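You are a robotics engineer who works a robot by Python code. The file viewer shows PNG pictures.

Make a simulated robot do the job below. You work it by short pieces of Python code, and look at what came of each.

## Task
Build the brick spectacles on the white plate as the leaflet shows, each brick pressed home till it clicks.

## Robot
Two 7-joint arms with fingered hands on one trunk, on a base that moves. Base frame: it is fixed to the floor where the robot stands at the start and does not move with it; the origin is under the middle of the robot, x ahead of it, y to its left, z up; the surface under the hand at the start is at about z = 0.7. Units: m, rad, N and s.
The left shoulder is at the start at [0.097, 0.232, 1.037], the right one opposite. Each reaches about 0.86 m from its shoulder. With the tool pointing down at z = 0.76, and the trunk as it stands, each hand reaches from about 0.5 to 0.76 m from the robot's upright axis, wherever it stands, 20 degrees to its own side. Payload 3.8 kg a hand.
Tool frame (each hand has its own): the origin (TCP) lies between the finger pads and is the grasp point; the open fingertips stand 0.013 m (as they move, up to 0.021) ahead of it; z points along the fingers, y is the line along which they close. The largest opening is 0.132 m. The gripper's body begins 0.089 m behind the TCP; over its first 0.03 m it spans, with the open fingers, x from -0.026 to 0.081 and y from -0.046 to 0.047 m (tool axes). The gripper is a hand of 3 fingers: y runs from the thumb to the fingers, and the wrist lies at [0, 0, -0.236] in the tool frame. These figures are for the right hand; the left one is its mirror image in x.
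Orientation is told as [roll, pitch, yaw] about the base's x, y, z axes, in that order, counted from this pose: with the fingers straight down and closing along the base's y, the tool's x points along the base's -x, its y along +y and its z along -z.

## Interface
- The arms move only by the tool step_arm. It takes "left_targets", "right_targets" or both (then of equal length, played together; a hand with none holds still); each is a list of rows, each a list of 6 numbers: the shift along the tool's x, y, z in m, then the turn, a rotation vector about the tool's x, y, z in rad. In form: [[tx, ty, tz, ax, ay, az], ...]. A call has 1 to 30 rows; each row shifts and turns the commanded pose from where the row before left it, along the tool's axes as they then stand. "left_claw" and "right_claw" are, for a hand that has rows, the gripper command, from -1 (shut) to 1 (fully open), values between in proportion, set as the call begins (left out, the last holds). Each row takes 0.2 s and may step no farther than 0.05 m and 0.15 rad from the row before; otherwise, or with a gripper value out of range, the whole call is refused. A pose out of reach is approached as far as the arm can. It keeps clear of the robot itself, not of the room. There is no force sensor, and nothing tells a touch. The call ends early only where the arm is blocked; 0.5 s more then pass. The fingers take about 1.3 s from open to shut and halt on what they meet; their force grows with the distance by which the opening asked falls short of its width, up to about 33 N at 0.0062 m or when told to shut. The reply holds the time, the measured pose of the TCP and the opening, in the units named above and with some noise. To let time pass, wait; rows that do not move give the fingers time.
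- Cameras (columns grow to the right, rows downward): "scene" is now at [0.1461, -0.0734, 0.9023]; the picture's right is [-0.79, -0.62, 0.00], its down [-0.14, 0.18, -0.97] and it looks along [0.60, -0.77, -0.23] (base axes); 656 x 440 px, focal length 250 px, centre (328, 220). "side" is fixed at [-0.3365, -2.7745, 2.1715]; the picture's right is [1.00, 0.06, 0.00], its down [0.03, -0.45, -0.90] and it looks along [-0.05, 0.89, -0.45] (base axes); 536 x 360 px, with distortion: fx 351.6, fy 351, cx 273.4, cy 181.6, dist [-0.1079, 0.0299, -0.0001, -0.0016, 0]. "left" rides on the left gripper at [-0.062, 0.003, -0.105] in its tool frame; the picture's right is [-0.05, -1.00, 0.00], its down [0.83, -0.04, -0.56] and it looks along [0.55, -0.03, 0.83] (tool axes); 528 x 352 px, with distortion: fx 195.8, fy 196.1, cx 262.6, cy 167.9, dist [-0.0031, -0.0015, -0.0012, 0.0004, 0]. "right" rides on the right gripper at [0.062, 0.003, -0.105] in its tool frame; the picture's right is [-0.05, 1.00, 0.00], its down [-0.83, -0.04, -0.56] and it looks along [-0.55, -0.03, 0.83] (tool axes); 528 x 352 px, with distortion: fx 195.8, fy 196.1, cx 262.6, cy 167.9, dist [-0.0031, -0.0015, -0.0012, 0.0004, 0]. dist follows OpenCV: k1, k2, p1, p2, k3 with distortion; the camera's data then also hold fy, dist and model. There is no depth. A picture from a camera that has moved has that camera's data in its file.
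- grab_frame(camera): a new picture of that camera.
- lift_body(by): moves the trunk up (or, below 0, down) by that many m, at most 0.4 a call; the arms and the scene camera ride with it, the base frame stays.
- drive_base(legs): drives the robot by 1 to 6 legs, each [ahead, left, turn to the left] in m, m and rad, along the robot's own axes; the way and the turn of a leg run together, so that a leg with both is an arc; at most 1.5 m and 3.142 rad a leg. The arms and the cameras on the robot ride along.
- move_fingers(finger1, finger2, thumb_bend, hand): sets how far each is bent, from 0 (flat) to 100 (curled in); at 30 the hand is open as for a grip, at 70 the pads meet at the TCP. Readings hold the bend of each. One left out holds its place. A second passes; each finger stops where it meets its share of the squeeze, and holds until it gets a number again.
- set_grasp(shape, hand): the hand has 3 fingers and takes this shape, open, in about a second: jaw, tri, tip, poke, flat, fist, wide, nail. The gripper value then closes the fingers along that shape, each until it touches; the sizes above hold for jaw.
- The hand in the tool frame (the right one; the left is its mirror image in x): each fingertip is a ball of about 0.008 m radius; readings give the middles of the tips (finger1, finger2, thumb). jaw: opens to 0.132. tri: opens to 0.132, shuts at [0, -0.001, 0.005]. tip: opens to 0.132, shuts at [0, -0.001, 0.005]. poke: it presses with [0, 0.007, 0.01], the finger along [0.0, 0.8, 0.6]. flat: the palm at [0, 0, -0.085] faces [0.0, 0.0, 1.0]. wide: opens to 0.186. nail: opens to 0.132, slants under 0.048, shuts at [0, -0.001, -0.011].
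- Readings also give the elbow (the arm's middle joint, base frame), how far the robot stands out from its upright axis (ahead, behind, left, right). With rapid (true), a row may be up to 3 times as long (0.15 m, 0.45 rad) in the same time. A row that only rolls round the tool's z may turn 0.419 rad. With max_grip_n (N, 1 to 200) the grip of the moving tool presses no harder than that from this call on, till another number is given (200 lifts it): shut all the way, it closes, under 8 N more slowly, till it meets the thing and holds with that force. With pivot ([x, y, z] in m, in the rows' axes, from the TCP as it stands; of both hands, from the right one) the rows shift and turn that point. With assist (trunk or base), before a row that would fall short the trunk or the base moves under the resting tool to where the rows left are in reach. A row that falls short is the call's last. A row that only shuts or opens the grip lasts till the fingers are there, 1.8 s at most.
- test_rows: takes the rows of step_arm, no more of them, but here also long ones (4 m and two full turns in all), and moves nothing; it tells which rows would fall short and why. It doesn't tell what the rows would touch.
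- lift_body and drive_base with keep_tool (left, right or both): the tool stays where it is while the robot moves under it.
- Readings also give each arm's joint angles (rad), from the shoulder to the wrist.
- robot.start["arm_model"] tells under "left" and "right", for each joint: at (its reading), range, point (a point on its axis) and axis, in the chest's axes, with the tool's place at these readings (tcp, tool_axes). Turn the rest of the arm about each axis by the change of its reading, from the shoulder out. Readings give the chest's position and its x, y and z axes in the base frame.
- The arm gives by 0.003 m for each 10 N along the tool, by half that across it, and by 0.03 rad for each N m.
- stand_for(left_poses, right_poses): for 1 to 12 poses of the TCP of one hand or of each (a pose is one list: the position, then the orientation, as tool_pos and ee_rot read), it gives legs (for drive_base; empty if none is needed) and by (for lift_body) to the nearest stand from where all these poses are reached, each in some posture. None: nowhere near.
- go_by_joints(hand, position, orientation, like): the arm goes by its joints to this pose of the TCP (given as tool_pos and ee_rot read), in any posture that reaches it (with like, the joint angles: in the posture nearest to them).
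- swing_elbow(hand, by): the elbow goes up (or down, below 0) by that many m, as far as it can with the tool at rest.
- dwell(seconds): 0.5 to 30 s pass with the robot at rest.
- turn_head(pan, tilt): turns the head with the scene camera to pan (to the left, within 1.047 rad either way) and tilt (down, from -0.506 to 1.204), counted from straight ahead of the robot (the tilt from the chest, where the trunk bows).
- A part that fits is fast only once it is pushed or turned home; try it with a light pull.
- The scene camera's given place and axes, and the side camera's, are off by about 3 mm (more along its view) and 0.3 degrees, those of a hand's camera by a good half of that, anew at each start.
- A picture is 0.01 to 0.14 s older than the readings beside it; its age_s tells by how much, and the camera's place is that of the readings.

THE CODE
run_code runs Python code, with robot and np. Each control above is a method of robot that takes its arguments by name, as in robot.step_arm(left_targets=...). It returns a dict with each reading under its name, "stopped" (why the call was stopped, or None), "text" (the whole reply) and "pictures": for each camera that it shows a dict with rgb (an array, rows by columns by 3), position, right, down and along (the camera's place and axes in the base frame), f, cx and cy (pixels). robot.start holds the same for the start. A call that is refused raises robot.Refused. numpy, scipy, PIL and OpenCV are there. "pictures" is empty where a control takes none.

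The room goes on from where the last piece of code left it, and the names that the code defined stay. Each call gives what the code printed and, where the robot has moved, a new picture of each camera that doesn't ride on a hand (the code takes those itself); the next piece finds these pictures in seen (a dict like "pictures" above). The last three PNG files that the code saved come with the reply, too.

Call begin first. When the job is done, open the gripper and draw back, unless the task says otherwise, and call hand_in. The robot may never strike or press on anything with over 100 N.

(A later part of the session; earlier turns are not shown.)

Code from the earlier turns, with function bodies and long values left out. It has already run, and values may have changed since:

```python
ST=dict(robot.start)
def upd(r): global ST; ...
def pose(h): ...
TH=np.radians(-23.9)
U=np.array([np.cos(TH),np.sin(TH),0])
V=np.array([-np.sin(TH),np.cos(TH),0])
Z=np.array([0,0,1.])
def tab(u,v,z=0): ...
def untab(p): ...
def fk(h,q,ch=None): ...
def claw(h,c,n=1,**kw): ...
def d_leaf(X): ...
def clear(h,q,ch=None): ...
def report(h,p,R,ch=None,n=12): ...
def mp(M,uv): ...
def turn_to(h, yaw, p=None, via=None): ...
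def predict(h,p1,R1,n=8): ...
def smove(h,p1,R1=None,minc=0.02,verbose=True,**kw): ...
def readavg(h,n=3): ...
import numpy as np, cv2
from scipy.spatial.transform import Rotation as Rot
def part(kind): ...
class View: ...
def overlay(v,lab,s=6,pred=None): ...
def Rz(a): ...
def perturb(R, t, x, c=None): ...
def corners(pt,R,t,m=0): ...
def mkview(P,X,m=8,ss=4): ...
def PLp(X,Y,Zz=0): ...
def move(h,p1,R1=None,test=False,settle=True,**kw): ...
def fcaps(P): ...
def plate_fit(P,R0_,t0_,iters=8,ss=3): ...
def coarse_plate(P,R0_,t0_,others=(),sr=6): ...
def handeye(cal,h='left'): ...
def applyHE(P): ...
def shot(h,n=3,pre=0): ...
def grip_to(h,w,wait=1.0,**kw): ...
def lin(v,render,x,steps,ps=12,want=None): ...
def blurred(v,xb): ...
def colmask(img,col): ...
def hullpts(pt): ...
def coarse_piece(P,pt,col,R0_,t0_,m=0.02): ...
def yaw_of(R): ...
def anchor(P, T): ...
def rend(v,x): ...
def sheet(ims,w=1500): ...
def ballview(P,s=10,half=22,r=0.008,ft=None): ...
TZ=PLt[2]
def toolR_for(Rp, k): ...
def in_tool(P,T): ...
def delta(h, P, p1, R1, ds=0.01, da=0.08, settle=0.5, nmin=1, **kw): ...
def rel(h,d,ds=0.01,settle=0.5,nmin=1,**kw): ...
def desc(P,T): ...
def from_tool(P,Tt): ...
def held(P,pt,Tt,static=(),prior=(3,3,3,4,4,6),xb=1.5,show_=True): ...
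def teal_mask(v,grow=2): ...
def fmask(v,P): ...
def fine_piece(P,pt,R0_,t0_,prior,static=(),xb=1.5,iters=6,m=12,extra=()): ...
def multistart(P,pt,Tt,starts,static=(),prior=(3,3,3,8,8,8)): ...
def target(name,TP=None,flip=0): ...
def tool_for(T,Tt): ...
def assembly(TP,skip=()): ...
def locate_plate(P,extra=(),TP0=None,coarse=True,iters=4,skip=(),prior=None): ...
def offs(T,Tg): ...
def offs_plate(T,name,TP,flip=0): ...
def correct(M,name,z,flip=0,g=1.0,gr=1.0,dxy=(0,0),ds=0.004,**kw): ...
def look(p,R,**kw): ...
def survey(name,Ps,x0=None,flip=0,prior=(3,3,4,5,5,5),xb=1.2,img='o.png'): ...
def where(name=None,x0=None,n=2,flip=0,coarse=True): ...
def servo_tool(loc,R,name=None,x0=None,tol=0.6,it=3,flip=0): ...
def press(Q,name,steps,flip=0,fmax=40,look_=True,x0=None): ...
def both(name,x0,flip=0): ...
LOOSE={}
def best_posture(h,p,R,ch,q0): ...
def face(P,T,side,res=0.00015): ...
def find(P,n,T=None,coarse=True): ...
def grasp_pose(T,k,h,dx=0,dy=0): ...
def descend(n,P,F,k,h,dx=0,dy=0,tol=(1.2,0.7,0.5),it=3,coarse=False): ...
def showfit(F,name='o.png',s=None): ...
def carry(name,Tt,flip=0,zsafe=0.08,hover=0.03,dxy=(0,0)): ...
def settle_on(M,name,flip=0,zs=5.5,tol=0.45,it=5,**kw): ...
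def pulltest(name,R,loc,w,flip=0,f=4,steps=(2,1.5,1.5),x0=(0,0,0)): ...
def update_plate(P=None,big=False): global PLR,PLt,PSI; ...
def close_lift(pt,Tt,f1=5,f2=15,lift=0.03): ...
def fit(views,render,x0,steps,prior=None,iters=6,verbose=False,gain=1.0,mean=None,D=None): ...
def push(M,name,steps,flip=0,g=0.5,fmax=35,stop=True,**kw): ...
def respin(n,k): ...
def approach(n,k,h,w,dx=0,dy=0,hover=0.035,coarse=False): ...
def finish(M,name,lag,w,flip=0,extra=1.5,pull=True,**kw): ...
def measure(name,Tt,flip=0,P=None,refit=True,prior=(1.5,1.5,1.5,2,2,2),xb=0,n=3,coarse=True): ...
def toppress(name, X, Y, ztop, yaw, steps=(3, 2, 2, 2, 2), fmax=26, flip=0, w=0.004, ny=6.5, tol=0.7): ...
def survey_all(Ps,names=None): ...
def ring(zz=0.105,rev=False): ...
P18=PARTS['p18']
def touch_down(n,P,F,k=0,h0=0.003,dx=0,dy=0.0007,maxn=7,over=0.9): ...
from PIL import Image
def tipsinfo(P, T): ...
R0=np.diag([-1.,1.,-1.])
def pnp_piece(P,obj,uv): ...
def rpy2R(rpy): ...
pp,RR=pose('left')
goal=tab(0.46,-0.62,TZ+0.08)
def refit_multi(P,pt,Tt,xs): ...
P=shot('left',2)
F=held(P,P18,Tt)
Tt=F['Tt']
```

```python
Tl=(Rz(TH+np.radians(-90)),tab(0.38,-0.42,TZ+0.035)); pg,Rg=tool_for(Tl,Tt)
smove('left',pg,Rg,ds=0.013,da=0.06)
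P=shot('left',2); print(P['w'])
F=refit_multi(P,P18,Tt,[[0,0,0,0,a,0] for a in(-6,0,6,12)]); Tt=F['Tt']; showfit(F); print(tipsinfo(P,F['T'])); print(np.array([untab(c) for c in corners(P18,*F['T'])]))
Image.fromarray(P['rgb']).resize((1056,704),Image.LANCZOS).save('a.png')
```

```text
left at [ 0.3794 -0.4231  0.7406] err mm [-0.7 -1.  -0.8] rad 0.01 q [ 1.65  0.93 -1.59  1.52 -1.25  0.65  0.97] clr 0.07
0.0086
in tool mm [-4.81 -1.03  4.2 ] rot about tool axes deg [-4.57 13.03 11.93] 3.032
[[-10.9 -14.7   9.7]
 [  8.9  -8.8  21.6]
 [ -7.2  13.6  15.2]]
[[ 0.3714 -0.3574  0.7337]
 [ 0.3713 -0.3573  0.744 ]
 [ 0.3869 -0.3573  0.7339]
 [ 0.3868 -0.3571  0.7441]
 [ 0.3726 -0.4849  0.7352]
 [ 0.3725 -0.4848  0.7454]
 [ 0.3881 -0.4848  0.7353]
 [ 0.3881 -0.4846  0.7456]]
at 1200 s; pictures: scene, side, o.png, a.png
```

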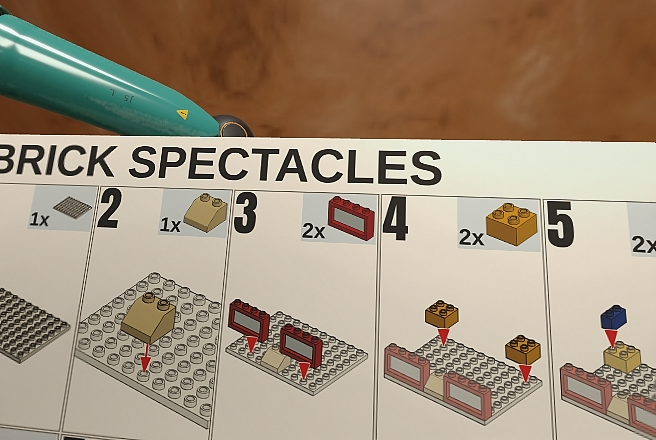

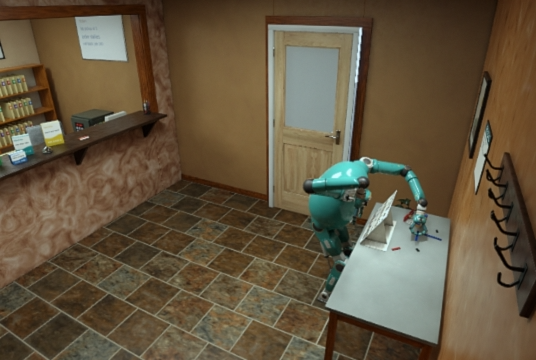

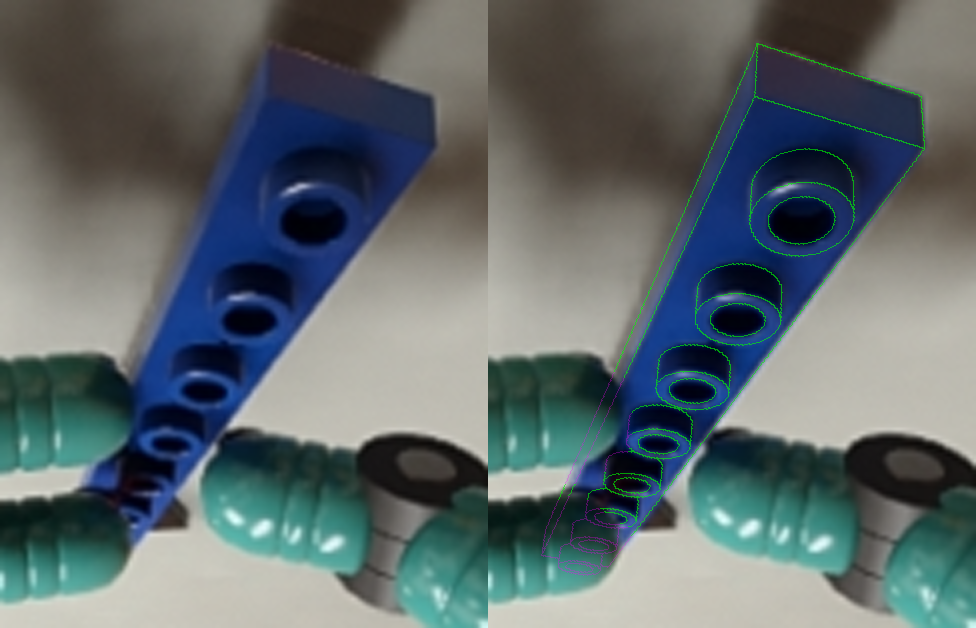

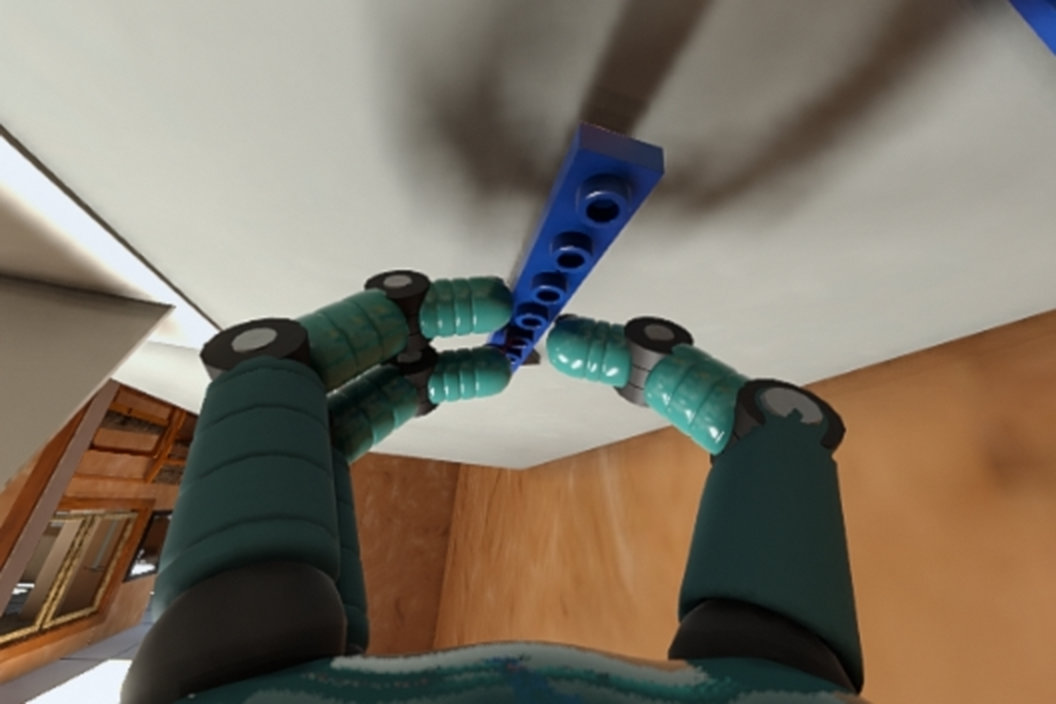

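```python
rel('left',[0,0,-0.029],ds=0.005)
P=shot('left',2); F=held(P,P18,Tt); Tt=F['Tt']; zc=np.sort((corners(P18,*F['T'])[:,2]-TZ)*1000)[:4]; print(zc)
rel('left',[0,0,-(zc.mean()+0.3)*1e-3],ds=0.0015)
P=shot('left',2); F=held(P,P18,Tt); Tt=F['Tt']; print(np.sort((corners(P18,*F['T'])[:,2]-TZ)*1000)[:4],tipsinfo(P,F['T']))
LOOSE['p18B']=('p18',LOOSE['p18B'][1],(Rz(yaw_of(F['T'][0])),np.r_[F['T'][1][:2],TZ]))
grip_to('left',0.026,wait=1.0); rel('left',[0,0,0.03],ds=0.008)
P=shot('left'); F=find(P,'p18B',coarse=True); F=find(P,'p18B',coarse=False); showfit(F)
```

```text
in tool mm [-4.93 -1.12  3.93] rot about tool axes deg [-4.36 13.15 11.92] sd [0.11 0.05 0.06 0.2  0.09 0.05] cost 2.92
[4.9417 5.125  6.6248 6.8082]
in tool mm [-4.82 -1.19  3.86] rot about tool axes deg [-4.75 12.82 11.6 ] sd [0.11 0.06 0.06 0.23 0.09 0.06] cost 2.804
[-0.6466 -0.6281  0.2115  0.2301] [[-11.5 -13.8   9.8]
 [  9.   -9.1  21.3]
 [ -7.   13.4  15. ]]
p18B iou err 0.05 at [ 0.3774 -0.4205  0.699 ] -89.3 moved mm [-0.5 -0.5 -1.2] cost 2.774 | in tool mm [-20.97  -3.07  27.76] rot about tool axes deg [-4.7  12.55 11.55]
p18B iou err 0 at [ 0.3774 -0.4206  0.699 ] -89.3 moved mm [-0. -0. -0.] cost 2.785 | in tool mm [-20.95  -3.08  27.81] rot about tool axes deg [-4.66 12.59 11.59]
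at 1211 s; pictures: scene, side, o.png
```

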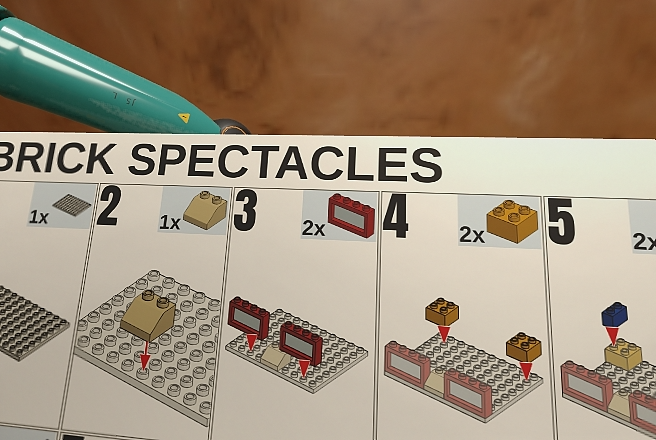

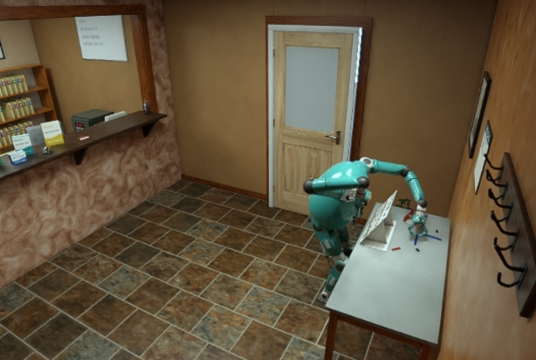

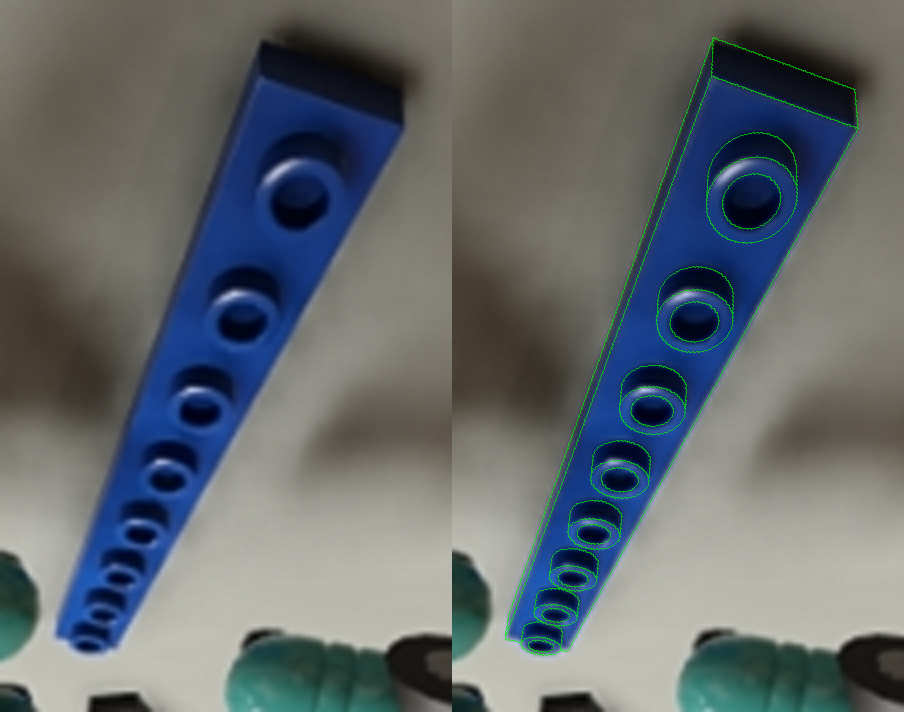

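```python
def smove(h,p1,R1=None,minc=0.02,verbose=True,**kw):
    assert np.allclose(R0,np.diag([-1,1,-1])) and np.allclose(Z,[0,0,1])
    p1=np.array(p1,float); R1=pose(h)[1] if R1 is None else R1
    pf,Rf,_=fk(h,ST[h+'_joint angles'],None); p,R=pose(h)
    if np.linalg.norm(pf-p)>0.015 or np.linalg.norm(Rot.from_matrix(Rf.T@R).as_rotvec())>0.06: raise RuntimeError('pose and joints disagree')
    w,mm,ee,q=predict(h,p1,R1)
    if min(w.values())<minc or ee>0.02: raise RuntimeError(f'unsafe {w} {mm} {ee} {q}')
    r=move(h,p1,R1,**kw)
    p,R=pose(h); er=np.linalg.norm(p-p1); ea=np.linalg.norm(Rot.from_matrix(R.T@R1).as_rotvec())
    if verbose or er>0.003 or ea>0.02: print(h,'at',untab(p),'err mm',np.round((p-p1)*1000,1),'rad',round(ea,3),'q',np.round(ST[h+'_joint angles'],2),'clr',min(clear(h,ST[h+'_joint angles']).values()))
    if er>0.012 or ea>0.06 or r['stopped']: raise RuntimeError('move went wrong: '+str(r['stopped']))
    return r
def nail_down(n,P,F,k=0,dy=0.0003,dx=0,coarse=True,over=2.2):
    P,F=descend(n,P,F,k,0.012,dx=dx,dy=dy,tol=(1.2,0.7,1.5),it=2,coarse=coarse)
    P,F=descend(n,P,F,k,0.000,dx=dx,dy=dy,tol=(1.2,0.7,1.0),it=2,coarse=coarse)
    z0=in_tool(P,F['T'])[1][2]*1000; tot=z0+3.3+over
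    for s in [tot*0.35,tot*0.3,tot*0.35]:
        p,R=grasp_pose(F['T'],k,0,dx,dy); e=p-P['tp']; e[2]=0
        rel('left',0.4*e-s*1e-3*Z); P=shot('left',3); F=find(P,n,coarse=False)
        print('   reading',round((P['tp'][2]-TZ)*1000,1),'w',round(P['w'],4),tipsinfo(P,F['T']).tolist())
    showfit(F); return P,F
P,F=approach('p18B',0,0.0,0.026,hover=0.03,coarse=True)
P,F=nail_down('p18B',P,F)
```

```text
left at [ 0.3771 -0.4206  0.7278] err mm [-0.3  0.1 -1.2] rad 0.002 q [ 1.92  0.61 -1.82  1.33 -1.41  1.06  1.1 ] clr 0.081
p18B iou err 0.05 at [ 0.3777 -0.4202  0.6996] -89.2 moved mm [0.3 0.2 0.6] cost 2.895 | in tool mm [-0.26 -0.5  28.26] rot about tool axes deg [ 0.17  0.2  -0.2 ]
p18B iou err 0 at [ 0.3777 -0.4203  0.6995] -89.2 moved mm [-0.  -0.1 -0.1] cost 2.884 | in tool mm [-0.21 -0.51 28.37] rot about tool axes deg [ 0.29  0.3  -0.2 ]
p18B iou err 0.06 at [ 0.3796 -0.4202  0.7001] -89.3 moved mm [ 1.8 -0.7  0.6] cost 2.839 | in tool mm [ 0.76  0.53 11.9 ] rot about tool axes deg [ 0.27  0.22 -0.13]
p18B iou err 0.06 at [ 0.3773 -0.4205  0.6984] -89.3 moved mm [-2.3  0.6 -1.7] cost 2.777 | in tool mm [-0.46 -0.57 11.72] rot about tool axes deg [0.3  0.13 0.31]
left over [-0.47 -0.24 -0.28]
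p18B iou err 0.04 at [ 0.3774 -0.4202  0.6993] -89.3 moved mm [0.3 0.2 1. ] cost 2.685 | in tool mm [-0.26 -1.58 -0.93] rot about tool axes deg [-0.23  0.19 -0.13]
p18B iou err 0.05 at [ 0.3781 -0.4207  0.6995] -89.3 moved mm [ 0.4 -0.7  0.2] cost 2.808 | in tool mm [-0.17  0.04  0.63] rot about tool axes deg [ 0.24  0.31 -0.11]
left over [-0.17  0.34  0.63]
p18B iou err 0 at [ 0.3773 -0.4207  0.6994] -89.3 moved mm [-0.8  0.4 -0.1] cost 2.689 | in tool mm [ 0.84 -0.   -1.77] rot about tool axes deg [ 0.47  0.35 -0.1 ]
   reading -2.6 w 0.0265 [[-12.9, -20.3, 9.8], [12.3, -20.7, 9.4], [-1.3, 22.6, 10.0]]
p18B iou err 0 at [ 0.3788 -0.4215  0.7006] -89.3 moved mm [ 1.  -1.4  1.3] cost 2.75 | in tool mm [ 0.73  0.25 -2.83] rot about tool axes deg [ 0.59  0.21 -0.09]
   reading -2.4 w 0.0265 [[-12.8, -20.0, 8.7], [12.4, -20.5, 8.4], [-1.3, 22.8, 8.8]]
p18B iou err 0 at [ 0.3792 -0.4211  0.6997] -89.4 moved mm [ 0.6  0.2 -1. ] cost 2.734 | in tool mm [ 0.32  0.43 -2.73] rot about tool axes deg [ 0.76  0.26 -0.05]
   reading -3.3 w 0.0258 [[-12.4, -19.8, 8.9], [12.8, -20.3, 8.6], [-0.9, 23.1, 8.9]]
at 1237 s; pictures: scene, side, o1.png, o.png
```

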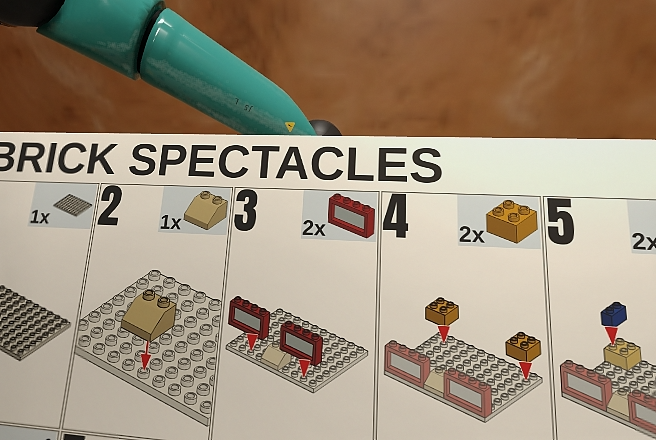

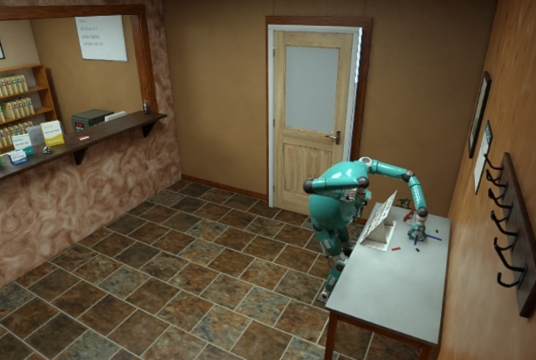

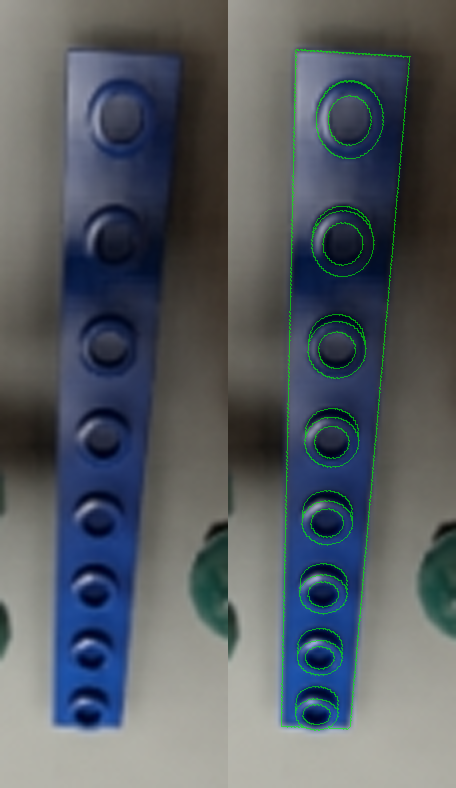

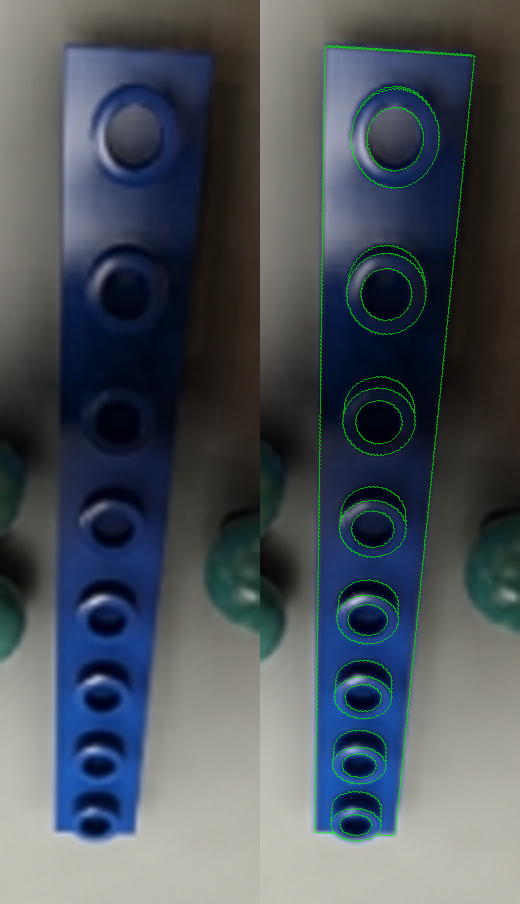

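```python
def watch(pt,Tt,n=3,dt=1.0):
    for i in range(n):
        P=shot('left',2); F=held(P,pt,Tt,show_=False); Tt=F['Tt']; print('  t',round(ST['t'],1),'w',round(P['w'],4),tipsinfo(P,F['T']).tolist(),'z',round((F['T'][1][2]-TZ)*1000,1))
        if i<n-1: upd(robot.dwell(seconds=dt))
    showfit(F); return P,F,Tt
Tt=in_tool(P,F['T'])
claw('left',-1,max_grip_n=1); upd(robot.dwell(seconds=1.5))
P,F,Tt=watch(P18,Tt,2)
rel('left',[0,0,0.009],ds=0.003,settle=0)
P,F,Tt=watch(P18,Tt,3)
```

```text
in tool mm [-0.56 -1.96 -3.67] rot about tool axes deg [1.39 0.13 0.59] sd [0.05 0.05 0.08 0.34 0.07 0.03] cost 2.782
  t 1240.4 w 0.0137 [[-10.9, -15.1, 7.7], [12.4, -15.0, 7.5], [0.1, 15.8, 9.3]] z 0.3
in tool mm [-0.52 -1.98 -3.59] rot about tool axes deg [1.45 0.17 0.61] sd [0.05 0.05 0.08 0.36 0.07 0.03] cost 2.682
  t 1242.4 w 0.0137 [[-10.9, -15.1, 7.8], [12.4, -15.0, 7.6], [0.1, 15.8, 9.3]] z 0.2
in tool mm [-0.63 -2.37  1.95] rot about tool axes deg [-0.12  2.85  1.75] sd [0.07 0.08 0.33 0.53 0.4  0.07] cost 2.756
  t 1244.7 w 0.0029 [[-9.8, -11.0, 13.0], [14.2, -10.0, 12.2], [0.9, 10.3, 14.1]] z 2.1
in tool mm [-0.95 -2.81  3.94] rot about tool axes deg [0.68 0.2  1.38] sd [0.05 0.05 0.1  0.4  0.1  0.03] cost 2.637
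  t 1246.7 w 0.0028 [[-10.1, -11.2, 14.7], [13.9, -10.3, 15.0], [0.8, 9.4, 15.9]] z 0.2
in tool mm [-0.93 -2.8   3.96] rot about tool axes deg [0.63 0.21 1.37] sd [0.05 0.06 0.1  0.43 0.1  0.03] cost 2.607
  t 1248.7 w 0.0028 [[-10.1, -11.2, 14.7], [13.8, -10.3, 15.0], [0.8, 9.4, 16.0]] z 0.1
at 1249 s; pictures: scene, side, o.png
```

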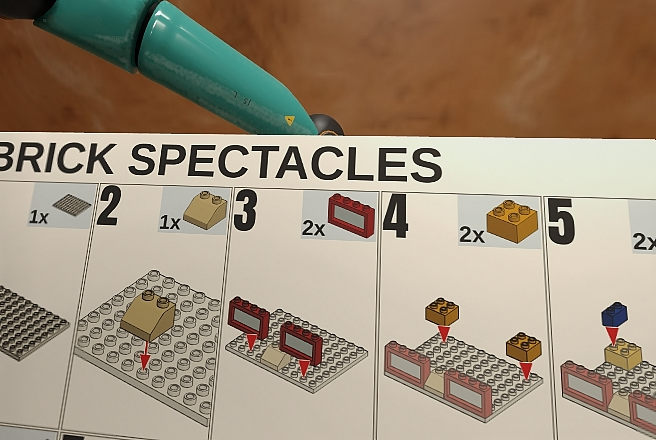

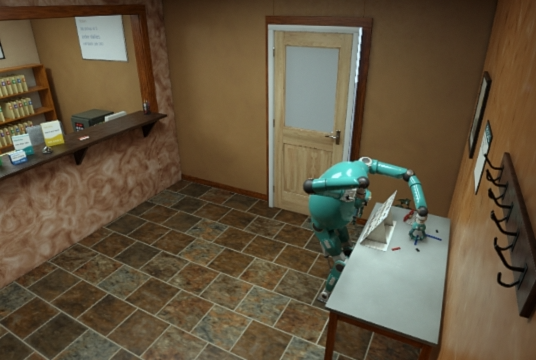

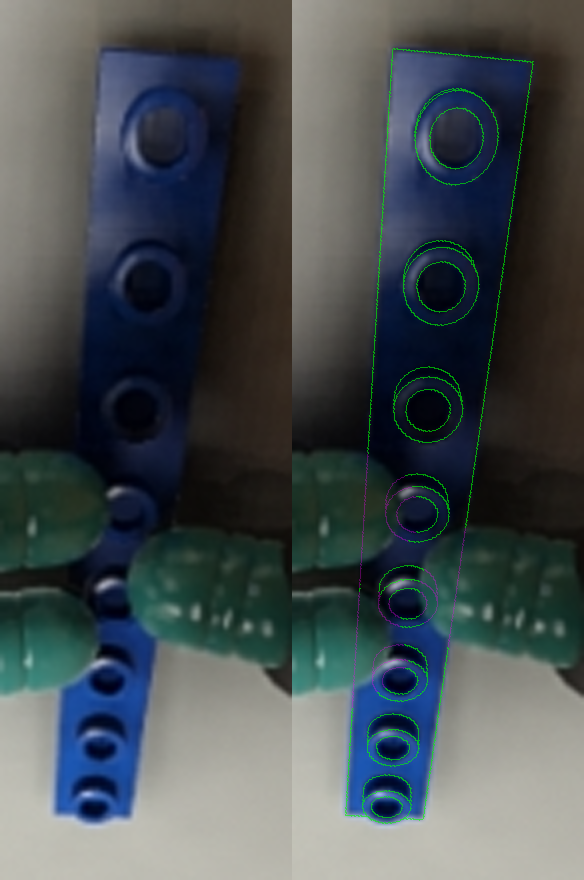

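```python
LOOSE['p18B']=('p18',LOOSE['p18B'][1],(Rz(yaw_of(F['T'][0])),np.r_[F['T'][1][:2],TZ]))
grip_to('left',0.026,wait=1.0); rel('left',[0,0,0.05],ds=0.008)
upd(robot.set_grasp(shape='jaw',hand='left')); grip_to('left',0.026,wait=1.5)
P=shot('left'); F=find(P,'p18B',coarse=True); F=find(P,'p18B',coarse=False); showfit(F); print(P['w'],P['ft'])
```

```text
p18B iou err 0.04 at [ 0.3799 -0.4203  0.6996] -90.8 moved mm [-1.1 -0.8 -0.6] cost 2.884 | in tool mm [-0.97 -3.61 53.07] rot about tool axes deg [ 0.08 -0.04  1.36]
p18B iou err 0 at [ 0.3799 -0.4203  0.6997] -90.8 moved mm [0.  0.  0.1] cost 2.878 | in tool mm [-0.99 -3.61 53.01] rot about tool axes deg [ 0.14 -0.1   1.37]
0.0265 [[-0.0133  0.0214  0.0051]
 [ 0.0118  0.0206  0.0047]
 [ 0.0001 -0.0216  0.004 ]]
at 1260 s; pictures: scene, side, o.png
```

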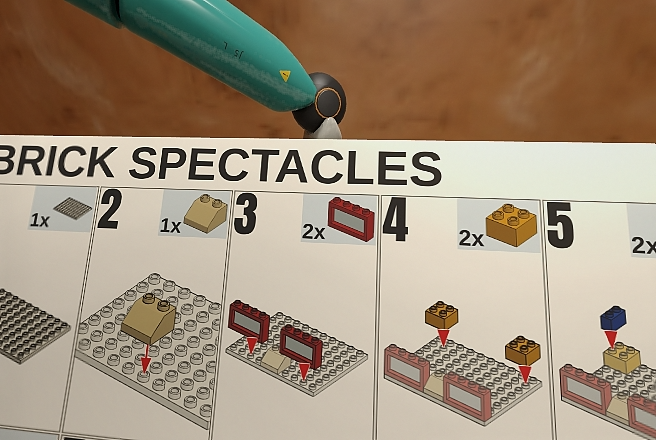

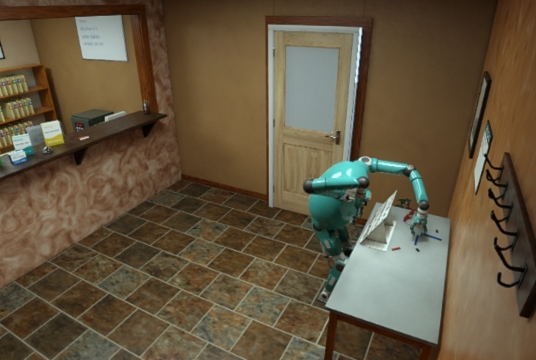

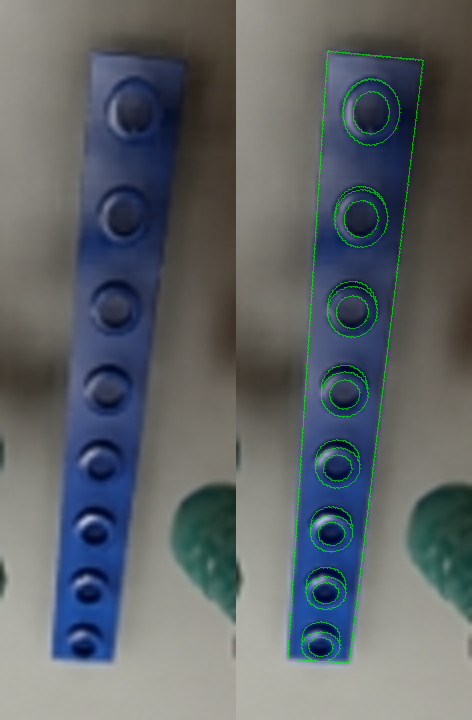

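```python
def tips_down(n,P,F,hc,k=0,dy=0.0003,dx=0,coarse=True,over=1.5):
    # hc: TCP height (mm) at which the tips touch the table
    P,F=descend(n,P,F,k,(hc+14)*1e-3,dx=dx,dy=dy,tol=(1.2,0.7,1.5),it=2,coarse=coarse)
    P,F=descend(n,P,F,k,(hc+3)*1e-3,dx=dx,dy=dy,tol=(1.2,0.7,1.0),it=2,coarse=coarse)
    z0=in_tool(P,F['T'])[1][2]*1000; tot=z0-hc+over
    for s in [tot*0.35,tot*0.3,tot*0.35]:
        p,R=grasp_pose(F['T'],k,0,dx,dy); e=p-P['tp']; e[2]=0
        rel('left',0.4*e-s*1e-3*Z); P=shot('left',3); F=find(P,n,coarse=False)
        print('   reading',round((P['tp'][2]-TZ)*1000,1),'w',round(P['w'],4),tipsinfo(P,F['T']).tolist())
    showfit(F); return P,F
P,F=tips_down('p18B',P,F,14.0)
Tt=in_tool(P,F['T'])
claw('left',-1,max_grip_n=3); upd(robot.dwell(seconds=1.5))
P,F,Tt=watch(P18,Tt,1)
rel('left',[0,0,0.008],ds=0.003,settle=0)
P,F,Tt=watch(P18,Tt,3)
```

```text
p18B iou err 0.06 at [ 0.382  -0.4213  0.7009] -90.6 moved mm [ 1.5 -1.8  1.2] cost 2.898 | in tool mm [ 0.3   0.42 28.56] rot about tool axes deg [0.28 0.25 0.35]
p18B iou err 0.05 at [ 0.3806 -0.4196  0.7004] -90.7 moved mm [-0.5  2.1 -0.5] cost 2.944 | in tool mm [ 0.19 -0.56 27.48] rot about tool axes deg [ 0.27  0.18 -0.15]
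left over [ 0.2  -0.21 -0.52]
p18B iou err 0.06 at [ 0.3804 -0.4205  0.6989] -90.8 moved mm [-0.6 -0.8 -1.5] cost 2.821 | in tool mm [-0.57  0.22 17.48] rot about tool axes deg [ 0.33  0.21 -0.1 ]
left over [-0.57  0.56  0.48]
p18B iou err 0 at [ 0.3806 -0.4196  0.6997] -90.8 moved mm [0.6 0.8 0.8] cost 2.879 | in tool mm [-0.54  0.19 16.52] rot about tool axes deg [ 0.49  0.32 -0.11]
   reading 16.0 w 0.0265 [[-12.7, -21.1, 11.7], [12.4, -20.3, 11.9], [0.7, 21.9, 12.3]]
p18B iou err 0 at [ 0.3817 -0.4199  0.7003] -90.8 moved mm [ 0.9 -0.7  0.6] cost 2.882 | in tool mm [-0.76 -0.25 15.22] rot about tool axes deg [ 0.61  0.34 -0.13]
   reading 15.3 w 0.0265 [[-12.5, -21.5, 10.4], [12.6, -20.8, 10.7], [1.0, 21.5, 11.0]]
p18B iou err 0 at [ 0.3817 -0.4202  0.7   ] -90.8 moved mm [-0.2 -0.2 -0.3] cost 2.761 | in tool mm [-0.33  0.21 14.93] rot about tool axes deg [ 0.67  0.23 -0.11]
   reading 14.7 w 0.0255 [[-13.0, -21.0, 10.1], [12.1, -20.3, 10.4], [0.3, 21.5, 10.6]]
in tool mm [-0.21 -1.06 14.7 ] rot about tool axes deg [ 0.56  0.12 -0.44] sd [0.06 0.05 0.1  0.39 0.08 0.02] cost 2.846
  t 1279.8 w 0.0111 [[-12.5, -14.4, 11.0], [11.5, -14.7, 9.8], [-0.1, 12.6, 11.0]] z -0.3
in tool mm [-0.15 -2.24 21.43] rot about tool axes deg [ 0.56  0.27 -1.42] sd [0.07 0.06 0.17 0.5  0.14 0.03] cost 2.918
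  t 1282.0 w 0.0002 [[-12.0, -7.6, 17.2], [12.1, -7.8, 16.6], [-0.2, 3.8, 19.2]] z -0.4
in tool mm [-0.13 -2.56 21.65] rot about tool axes deg [ 1.03  0.38 -1.51] sd [0.07 0.09 0.16 0.6  0.13 0.04] cost 2.796
  t 1284.0 w 0.0001 [[-12.1, -7.4, 17.6], [12.2, -7.7, 16.9], [0.9, 2.7, 18.7]] z -0.2
in tool mm [-0.12 -2.55 21.65] rot about tool axes deg [ 0.78  0.38 -1.57] sd [0.06 0.09 0.15 0.57 0.13 0.04] cost 2.818
  t 1286.0 w 0.0001 [[-12.1, -7.5, 17.5], [12.2, -7.8, 16.9], [0.9, 2.6, 18.7]] z -0.2
at 1286 s; pictures: scene, side, o.png
```

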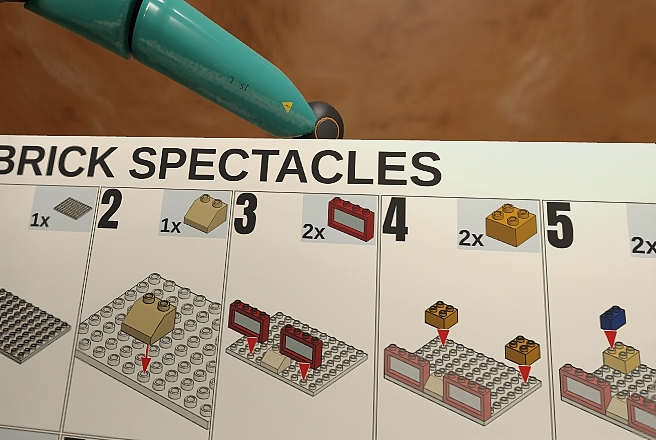

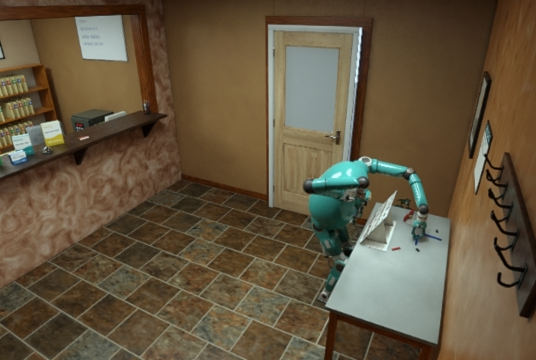

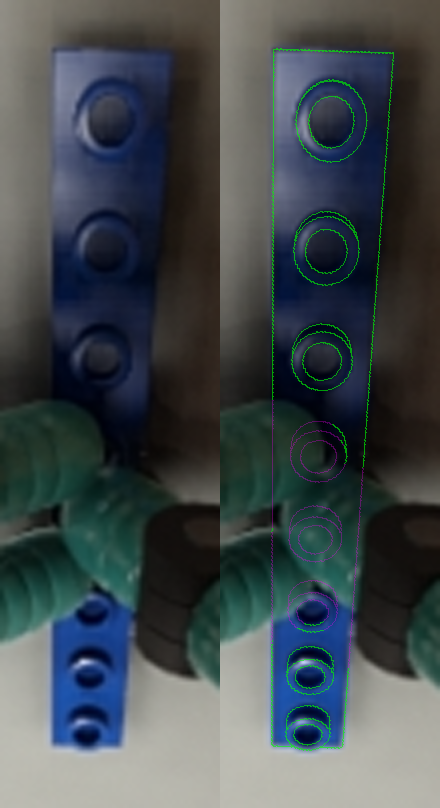

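```python
LOOSE['p18B']=('p18',LOOSE['p18B'][1],(Rz(yaw_of(F['T'][0])),np.r_[F['T'][1][:2],TZ]))
rel('left',[0,0,0.006],ds=0.003); grip_to('left',0.026,wait=1.0); rel('left',[0,0,0.02],ds=0.008)
upd(robot.set_grasp(shape='nail',hand='left')); grip_to('left',0.025,wait=1.5)
P=shot('left'); F=find(P,'p18B',coarse=True); F=find(P,'p18B',coarse=False)
P,F=tips_down('p18B',P,F,-3.3,over=4.0,dy=0.001)
Tt=in_tool(P,F['T'])
claw('left',-1,max_grip_n=5); upd(robot.dwell(seconds=1.0))
P,F,Tt=watch(P18,Tt,2)
```

```text
p18B iou err 0.04 at [ 0.3841 -0.4187  0.6999] -89.1 moved mm [ 0.8  0.  -0.3] cost 2.932 | in tool mm [-0.51 -2.92 48.01] rot about tool axes deg [ 0.13  0.06 -1.77]
p18B iou err 0 at [ 0.3841 -0.4188  0.6998] -89.1 moved mm [-0.  -0.  -0.1] cost 2.931 | in tool mm [-0.48 -2.93 48.06] rot about tool axes deg [ 0.2   0.11 -1.77]
p18B iou err 0.04 at [ 0.3831 -0.4196  0.6997] -89.1 moved mm [-1.3 -0.4 -0.1] cost 2.816 | in tool mm [0.28 0.1  9.84] rot about tool axes deg [-0.06  0.16  0.12]
p18B iou err 0.04 at [ 0.3829 -0.4183  0.6999] -89.1 moved mm [0.3 1.2 0.1] cost 2.703 | in tool mm [ 0.09 -0.92 10.78] rot about tool axes deg [-0.14  0.02  0.09]
left over [0.11 0.02 0.07]
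p18B iou err 0.06 at [ 0.3831 -0.4189  0.7002] -89.0 moved mm [-0.  -0.6  0.3] cost 2.737 | in tool mm [-0.98 -0.43  0.23] rot about tool axes deg [0.46 0.54 0.13]
left over [-0.98  0.57  0.53]
p18B iou err 0 at [ 0.3837 -0.4196  0.6987] -89.1 moved mm [ 0.2 -0.9 -1.4] cost 2.615 | in tool mm [-0.05 -1.54 -2.79] rot about tool axes deg [0.62 0.54 0.11]
   reading -4.2 w 0.0256 [[-11.6, -23.1, 8.4], [12.3, -22.5, 8.7], [-0.0, 20.6, 9.1]]
p18B iou err 0 at [ 0.3834 -0.4193  0.7003] -89.1 moved mm [-0.1  0.4  1.5] cost 2.716 | in tool mm [-0.1  -1.23 -2.99] rot about tool axes deg [0.7  0.56 0.14]
   reading -2.9 w 0.0253 [[-11.5, -21.1, 8.2], [12.2, -20.3, 8.1], [0.2, 20.3, 9.1]]
p18B iou err 0 at [ 0.3835 -0.4194  0.7003] -89.1 moved mm [ 0.1 -0.1 -0. ] cost 2.697 | in tool mm [-0.09 -0.96 -2.83] rot about tool axes deg [0.8  0.44 0.13]
   reading -2.8 w 0.0251 [[-11.7, -21.6, 8.5], [12.2, -21.0, 8.5], [-0.3, 19.9, 9.1]]
in tool mm [-0.04 -1.78 -4.22] rot about tool axes deg [1.12 0.46 0.54] sd [0.05 0.05 0.07 0.33 0.07 0.03] cost 2.642
  t 1317.4 w 0.0138 [[-11.4, -15.1, 9.0], [12.5, -14.7, 7.8], [0.3, 13.9, 8.1]] z 0.7
in tool mm [-0.06 -1.77 -4.25] rot about tool axes deg [1.02 0.44 0.54] sd [0.04 0.05 0.07 0.34 0.07 0.03] cost 2.671
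  t 1319.4 w 0.0138 [[-11.4, -15.1, 8.9], [12.6, -14.7, 7.7], [0.3, 13.9, 8.1]] z 0.7
at 1319 s; pictures: scene, side, o.png
```

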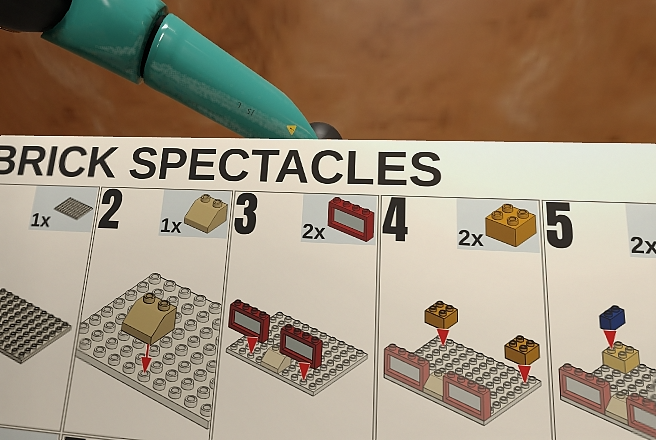

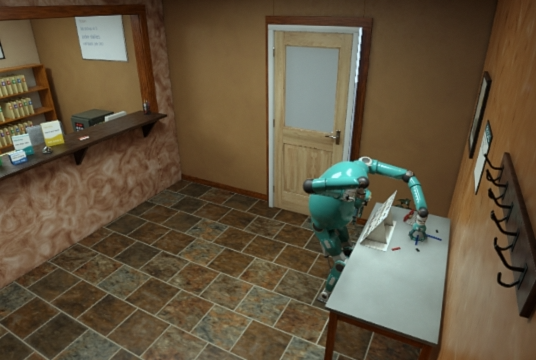

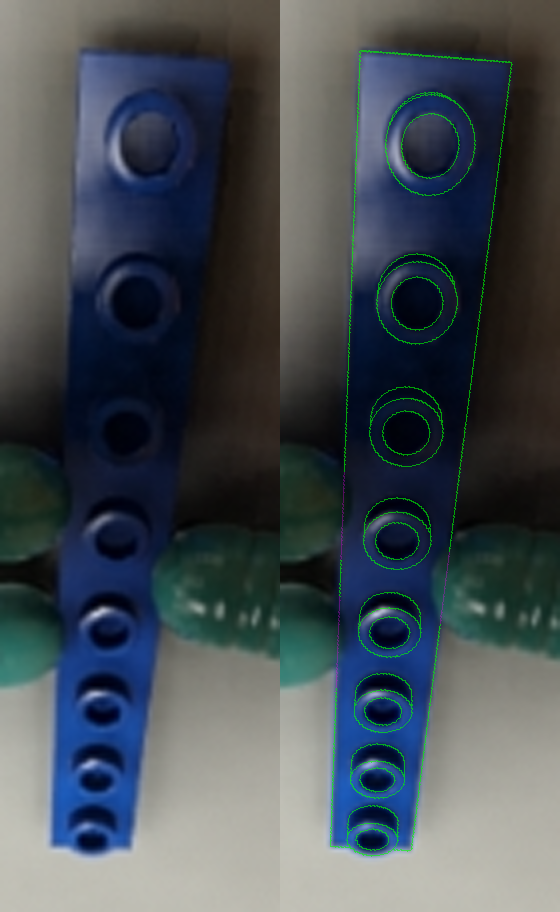

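```python
rel('left',[0,0,0.012],ds=0.008,settle=0)
P,F,Tt=watch(P18,Tt,4)
```

```text
in tool mm [-0.42 -2.02 -0.71] rot about tool axes deg [-3.87  0.93  0.11] sd [0.03 0.04 0.17 0.43 0.22 0.04] cost 2.722
  t 1321.2 w 0.0078 [[-11.6, -12.2, 10.0], [12.4, -13.1, 10.1], [0.8, 10.5, 12.7]] z 5.3
in tool mm [-0.55 -2.6   4.41] rot about tool axes deg [ 1.27  0.61 -0.4 ] sd [0.06 0.06 0.11 0.44 0.11 0.03] cost 2.741
  t 1323.2 w 0.0023 [[-11.4, -10.9, 16.0], [12.7, -10.2, 15.5], [0.8, 9.8, 16.4]] z 0.2
in tool mm [-0.51 -2.63  4.47] rot about tool axes deg [ 1.42  0.66 -0.37] sd [0.05 0.06 0.1  0.43 0.1  0.02] cost 2.687
  t 1325.2 w 0.0023 [[-11.4, -10.9, 16.1], [12.7, -10.2, 15.6], [0.8, 9.8, 16.4]] z 0.1
in tool mm [-0.51 -2.6   4.47] rot about tool axes deg [ 1.23  0.68 -0.34] sd [0.05 0.06 0.1  0.45 0.1  0.02] cost 2.65
  t 1327.2 w 0.0023 [[-11.4, -10.9, 16.0], [12.7, -10.2, 15.5], [0.8, 9.7, 16.5]] z 0.1
at 1327 s; pictures: scene, side, o.png
```

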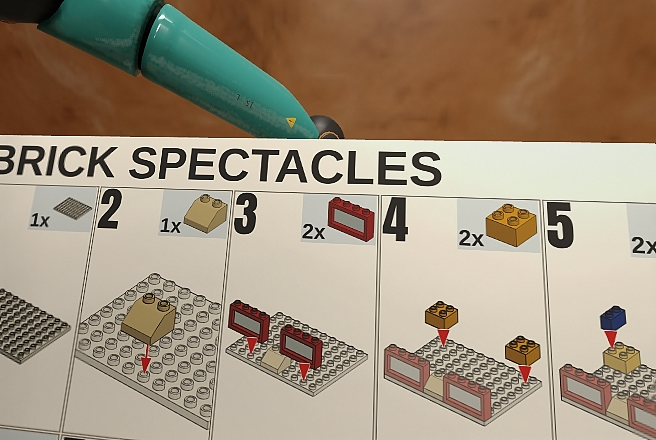

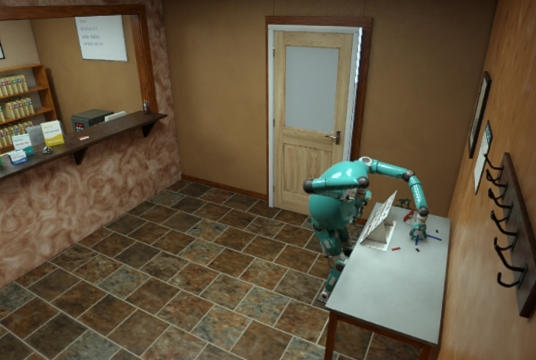

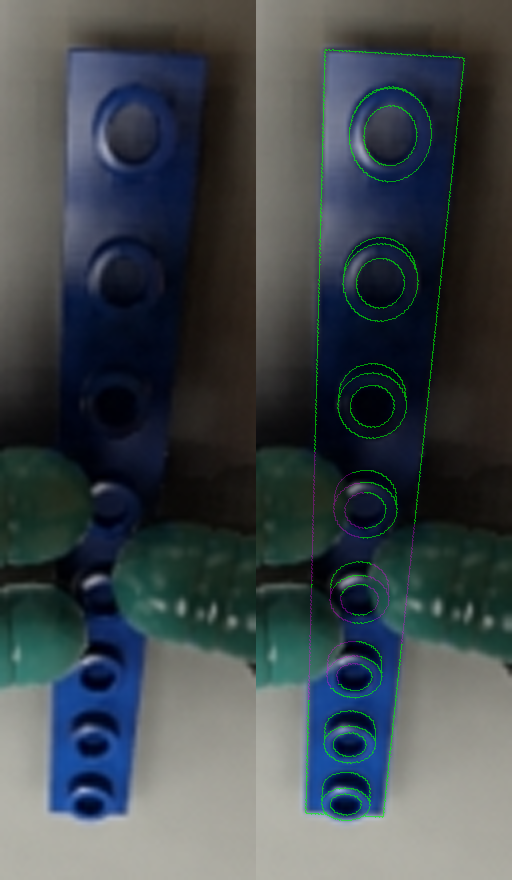

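```python
def rolled_Tt(roll=12.5,y=-1.6,z=-0.3,x=0.0):
    Rb=np.diag([1.,-1.,-1.])   # piece axes in the tool frame for an upright grip, k=0
    return Rot.from_rotvec([-np.radians(roll),0,0]).as_matrix()@Rb,np.array([x,y,z])*1e-3
print(np.round(Tt[0],2))
def flat(T): return Rz(yaw_of(T[0])),T[1]
def roll_down(n,P,F,Td,over=2.5,coarse=True,hs=(14,5)):
    for h in hs:
        for i in range(2):
            p,R=tool_for(flat(F['T']),Td); delta('left',P,p+h*1e-3*Z,R,ds=0.006,da=0.06)
            P=shot('left'); F=find(P,n,coarse=coarse); p,R=tool_for(flat(F['T']),Td); e=(p+h*1e-3*Z-P['tp'])*1000
            if np.linalg.norm(e[:2])<0.9 and abs(e[2])<1.2: break
    z0=(P['tp'][2]-p[2])*1000; tot=z0+over
    for s in [tot*0.4,tot*0.3,tot*0.3]:
        p,R=tool_for(flat(F['T']),Td); e=p-P['tp']; e[2]=0
        rel('left',0.4*e-s*1e-3*Z); P=shot('left',3); F=find(P,n,coarse=False); p,R=tool_for(flat(F['T']),Td)
        print('   over goal',np.round((P['tp']-p)*1000,1),'w',round(P['w'],4),tipsinfo(P,F['T']).tolist())
    showfit(F); return P,F
LOOSE['p18B']=('p18',LOOSE['p18B'][1],(Rz(yaw_of(F['T'][0])),np.r_[F['T'][1][:2],TZ]))
grip_to('left',0.025,wait=1.0); rel('left',[0,0,0.02],ds=0.008)
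P=shot('left'); F=find(P,'p18B',coarse=True); F=find(P,'p18B',coarse=False)
TD=rolled_Tt(); pg,Rg=tool_for(flat(F['T']),TD); print(np.degrees(np.linalg.norm(Rot.from_matrix(P['tR'].T@Rg).as_rotvec())),predict('left',pg,Rg))
```

```text
[[ 1.   -0.01 -0.01]
 [-0.01 -1.    0.02]
 [-0.01 -0.02 -1.  ]]
p18B iou err 0.04 at [ 0.3853 -0.4196  0.7   ] -88.6 moved mm [-0.2 -1.9 -0.2] cost 2.861 | in tool mm [-0.34 -2.81 24.26] rot about tool axes deg [ 0.43  0.51 -0.31]
p18B iou err 0 at [ 0.3853 -0.4197  0.7   ] -88.6 moved mm [ 0. -0. -0.] cost 2.871 | in tool mm [-0.33 -2.83 24.29] rot about tool axes deg [ 0.57  0.54 -0.3 ]
12.813789547310703 ({'upper': 0.077, 'fore': 0.073, 'hand': 0.107, 'cam': 0.133, 'fing': 0.097}, np.float64(0.6421882947808504), np.float64(9.854917093654484e-07), array([ 1.9077,  0.6165, -1.9234,  1.4854, -1.7595,  0.8908,  1.4442]))
at 1333 s; pictures: scene, side
```

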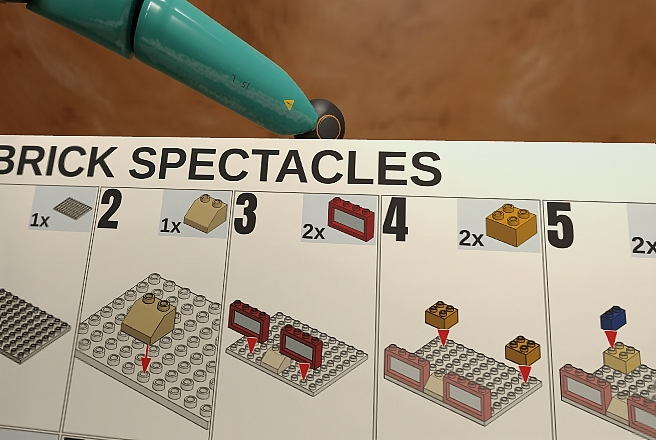

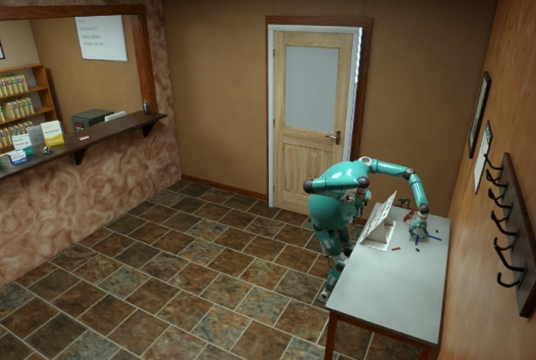

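```python
P,F=roll_down('p18B',P,F,TD,over=1.2)
Tt=in_tool(P,F['T'])
claw('left',-1,max_grip_n=2); upd(robot.dwell(seconds=1.5))
P,F,Tt=watch(P18,Tt,1)
rel('left',[0,0,0.008],ds=0.004,settle=0)
P,F,Tt=watch(P18,Tt,3)
```

```text
p18B iou err 0.05 at [ 0.3853 -0.4186  0.6997] -88.6 moved mm [ 0.4  1.  -0.3] cost 2.343 | in tool mm [-0.03  2.32 13.02] rot about tool axes deg [-12.05  -0.24  -0.3 ]
p18B iou err 0.03 at [ 0.3845 -0.4188  0.7004] -88.6 moved mm [-0.7  0.2  0.8] cost 2.382 | in tool mm [ 0.02  1.59 13.06] rot about tool axes deg [-12.51   0.22   0.13]
p18B iou err 0.03 at [ 0.3848 -0.4177  0.6989] -88.6 moved mm [ 0.7  0.8 -1.5] cost 2.389 | in tool mm [ 0.66 -1.72  4.57] rot about tool axes deg [-12.55   0.23   0.13]
p18B iou err 0.03 at [ 0.3845 -0.419   0.7002] -88.6 moved mm [-0.8 -1.   1.3] cost 2.376 | in tool mm [-0.28 -0.05  5.37] rot about tool axes deg [-12.58  -0.29  -0.33]
p18B iou err 0 at [ 0.3846 -0.4179  0.6999] -88.7 moved mm [ 0.5  0.9 -0.3] cost 2.369 | in tool mm [-0.29 -0.71  2.35] rot about tool axes deg [-12.54  -0.3   -0.31]
   over goal [ 0.2 -0.4  2.8] w 0.0232 [[-11.9, -23.0, 8.1], [11.9, -24.5, 8.5], [0.7, 17.4, 18.7]]
p18B iou err 0 at [ 0.384  -0.4186  0.7002] -88.8 moved mm [-0.8 -0.4  0.3] cost 2.273 | in tool mm [-0.42 -1.07  1.73] rot about tool axes deg [-12.47  -0.34  -0.33]
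   over goal [-0.1 -0.4  2.1] w 0.0248 [[-11.8, -23.2, 7.4], [12.2, -23.8, 8.0], [0.8, 17.2, 18.0]]
p18B iou err 0 at [ 0.3847 -0.4176  0.6999] -88.6 moved mm [ 1.1  0.6 -0.3] cost 2.355 | in tool mm [-0.5  -1.15  1.47] rot about tool axes deg [-12.34  -0.36  -0.41]
   over goal [-0.1 -0.5  1.8] w 0.0249 [[-11.7, -23.2, 7.2], [12.1, -23.4, 7.7], [0.9, 17.2, 17.7]]
in tool mm [-1.17 -1.4  -0.2 ] rot about tool axes deg [-10.59  -0.39  -0.08] sd [0.03 0.04 0.06 0.23 0.06 0.03] cost 2.35
  t 1355.2 w 0.0096 [[-10.7, -14.8, 8.1], [12.6, -13.4, 8.1], [1.4, 11.4, 14.3]] z 0.7
in tool mm [-1.11 -1.32 -0.01] rot about tool axes deg [-10.07   0.08  -0.06] sd [0.04 0.04 0.07 0.24 0.07 0.03] cost 2.398
  t 1357.2 w 0.0095 [[-10.7, -14.7, 8.6], [13.5, -15.1, 8.3], [0.6, 11.3, 13.8]] z 7.1
in tool mm [-1.08 -1.43  0.17] rot about tool axes deg [-11.89   0.12  -0.16] sd [0.03 0.03 0.07 0.24 0.08 0.03] cost 2.296
  t 1359.2 w 0.0094 [[-10.8, -15.1, 8.4], [13.4, -15.4, 8.0], [0.9, 11.3, 14.3]] z 6.8
in tool mm [-1.09 -1.56  0.19] rot about tool axes deg [-13.66   0.15  -0.25] sd [0.04 0.04 0.08 0.23 0.08 0.04] cost 2.366
  t 1361.2 w 0.0092 [[-10.8, -15.5, 8.1], [13.4, -15.7, 7.6], [1.2, 11.3, 14.6]] z 6.8
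at 1361 s; pictures: scene, side, o.png
```

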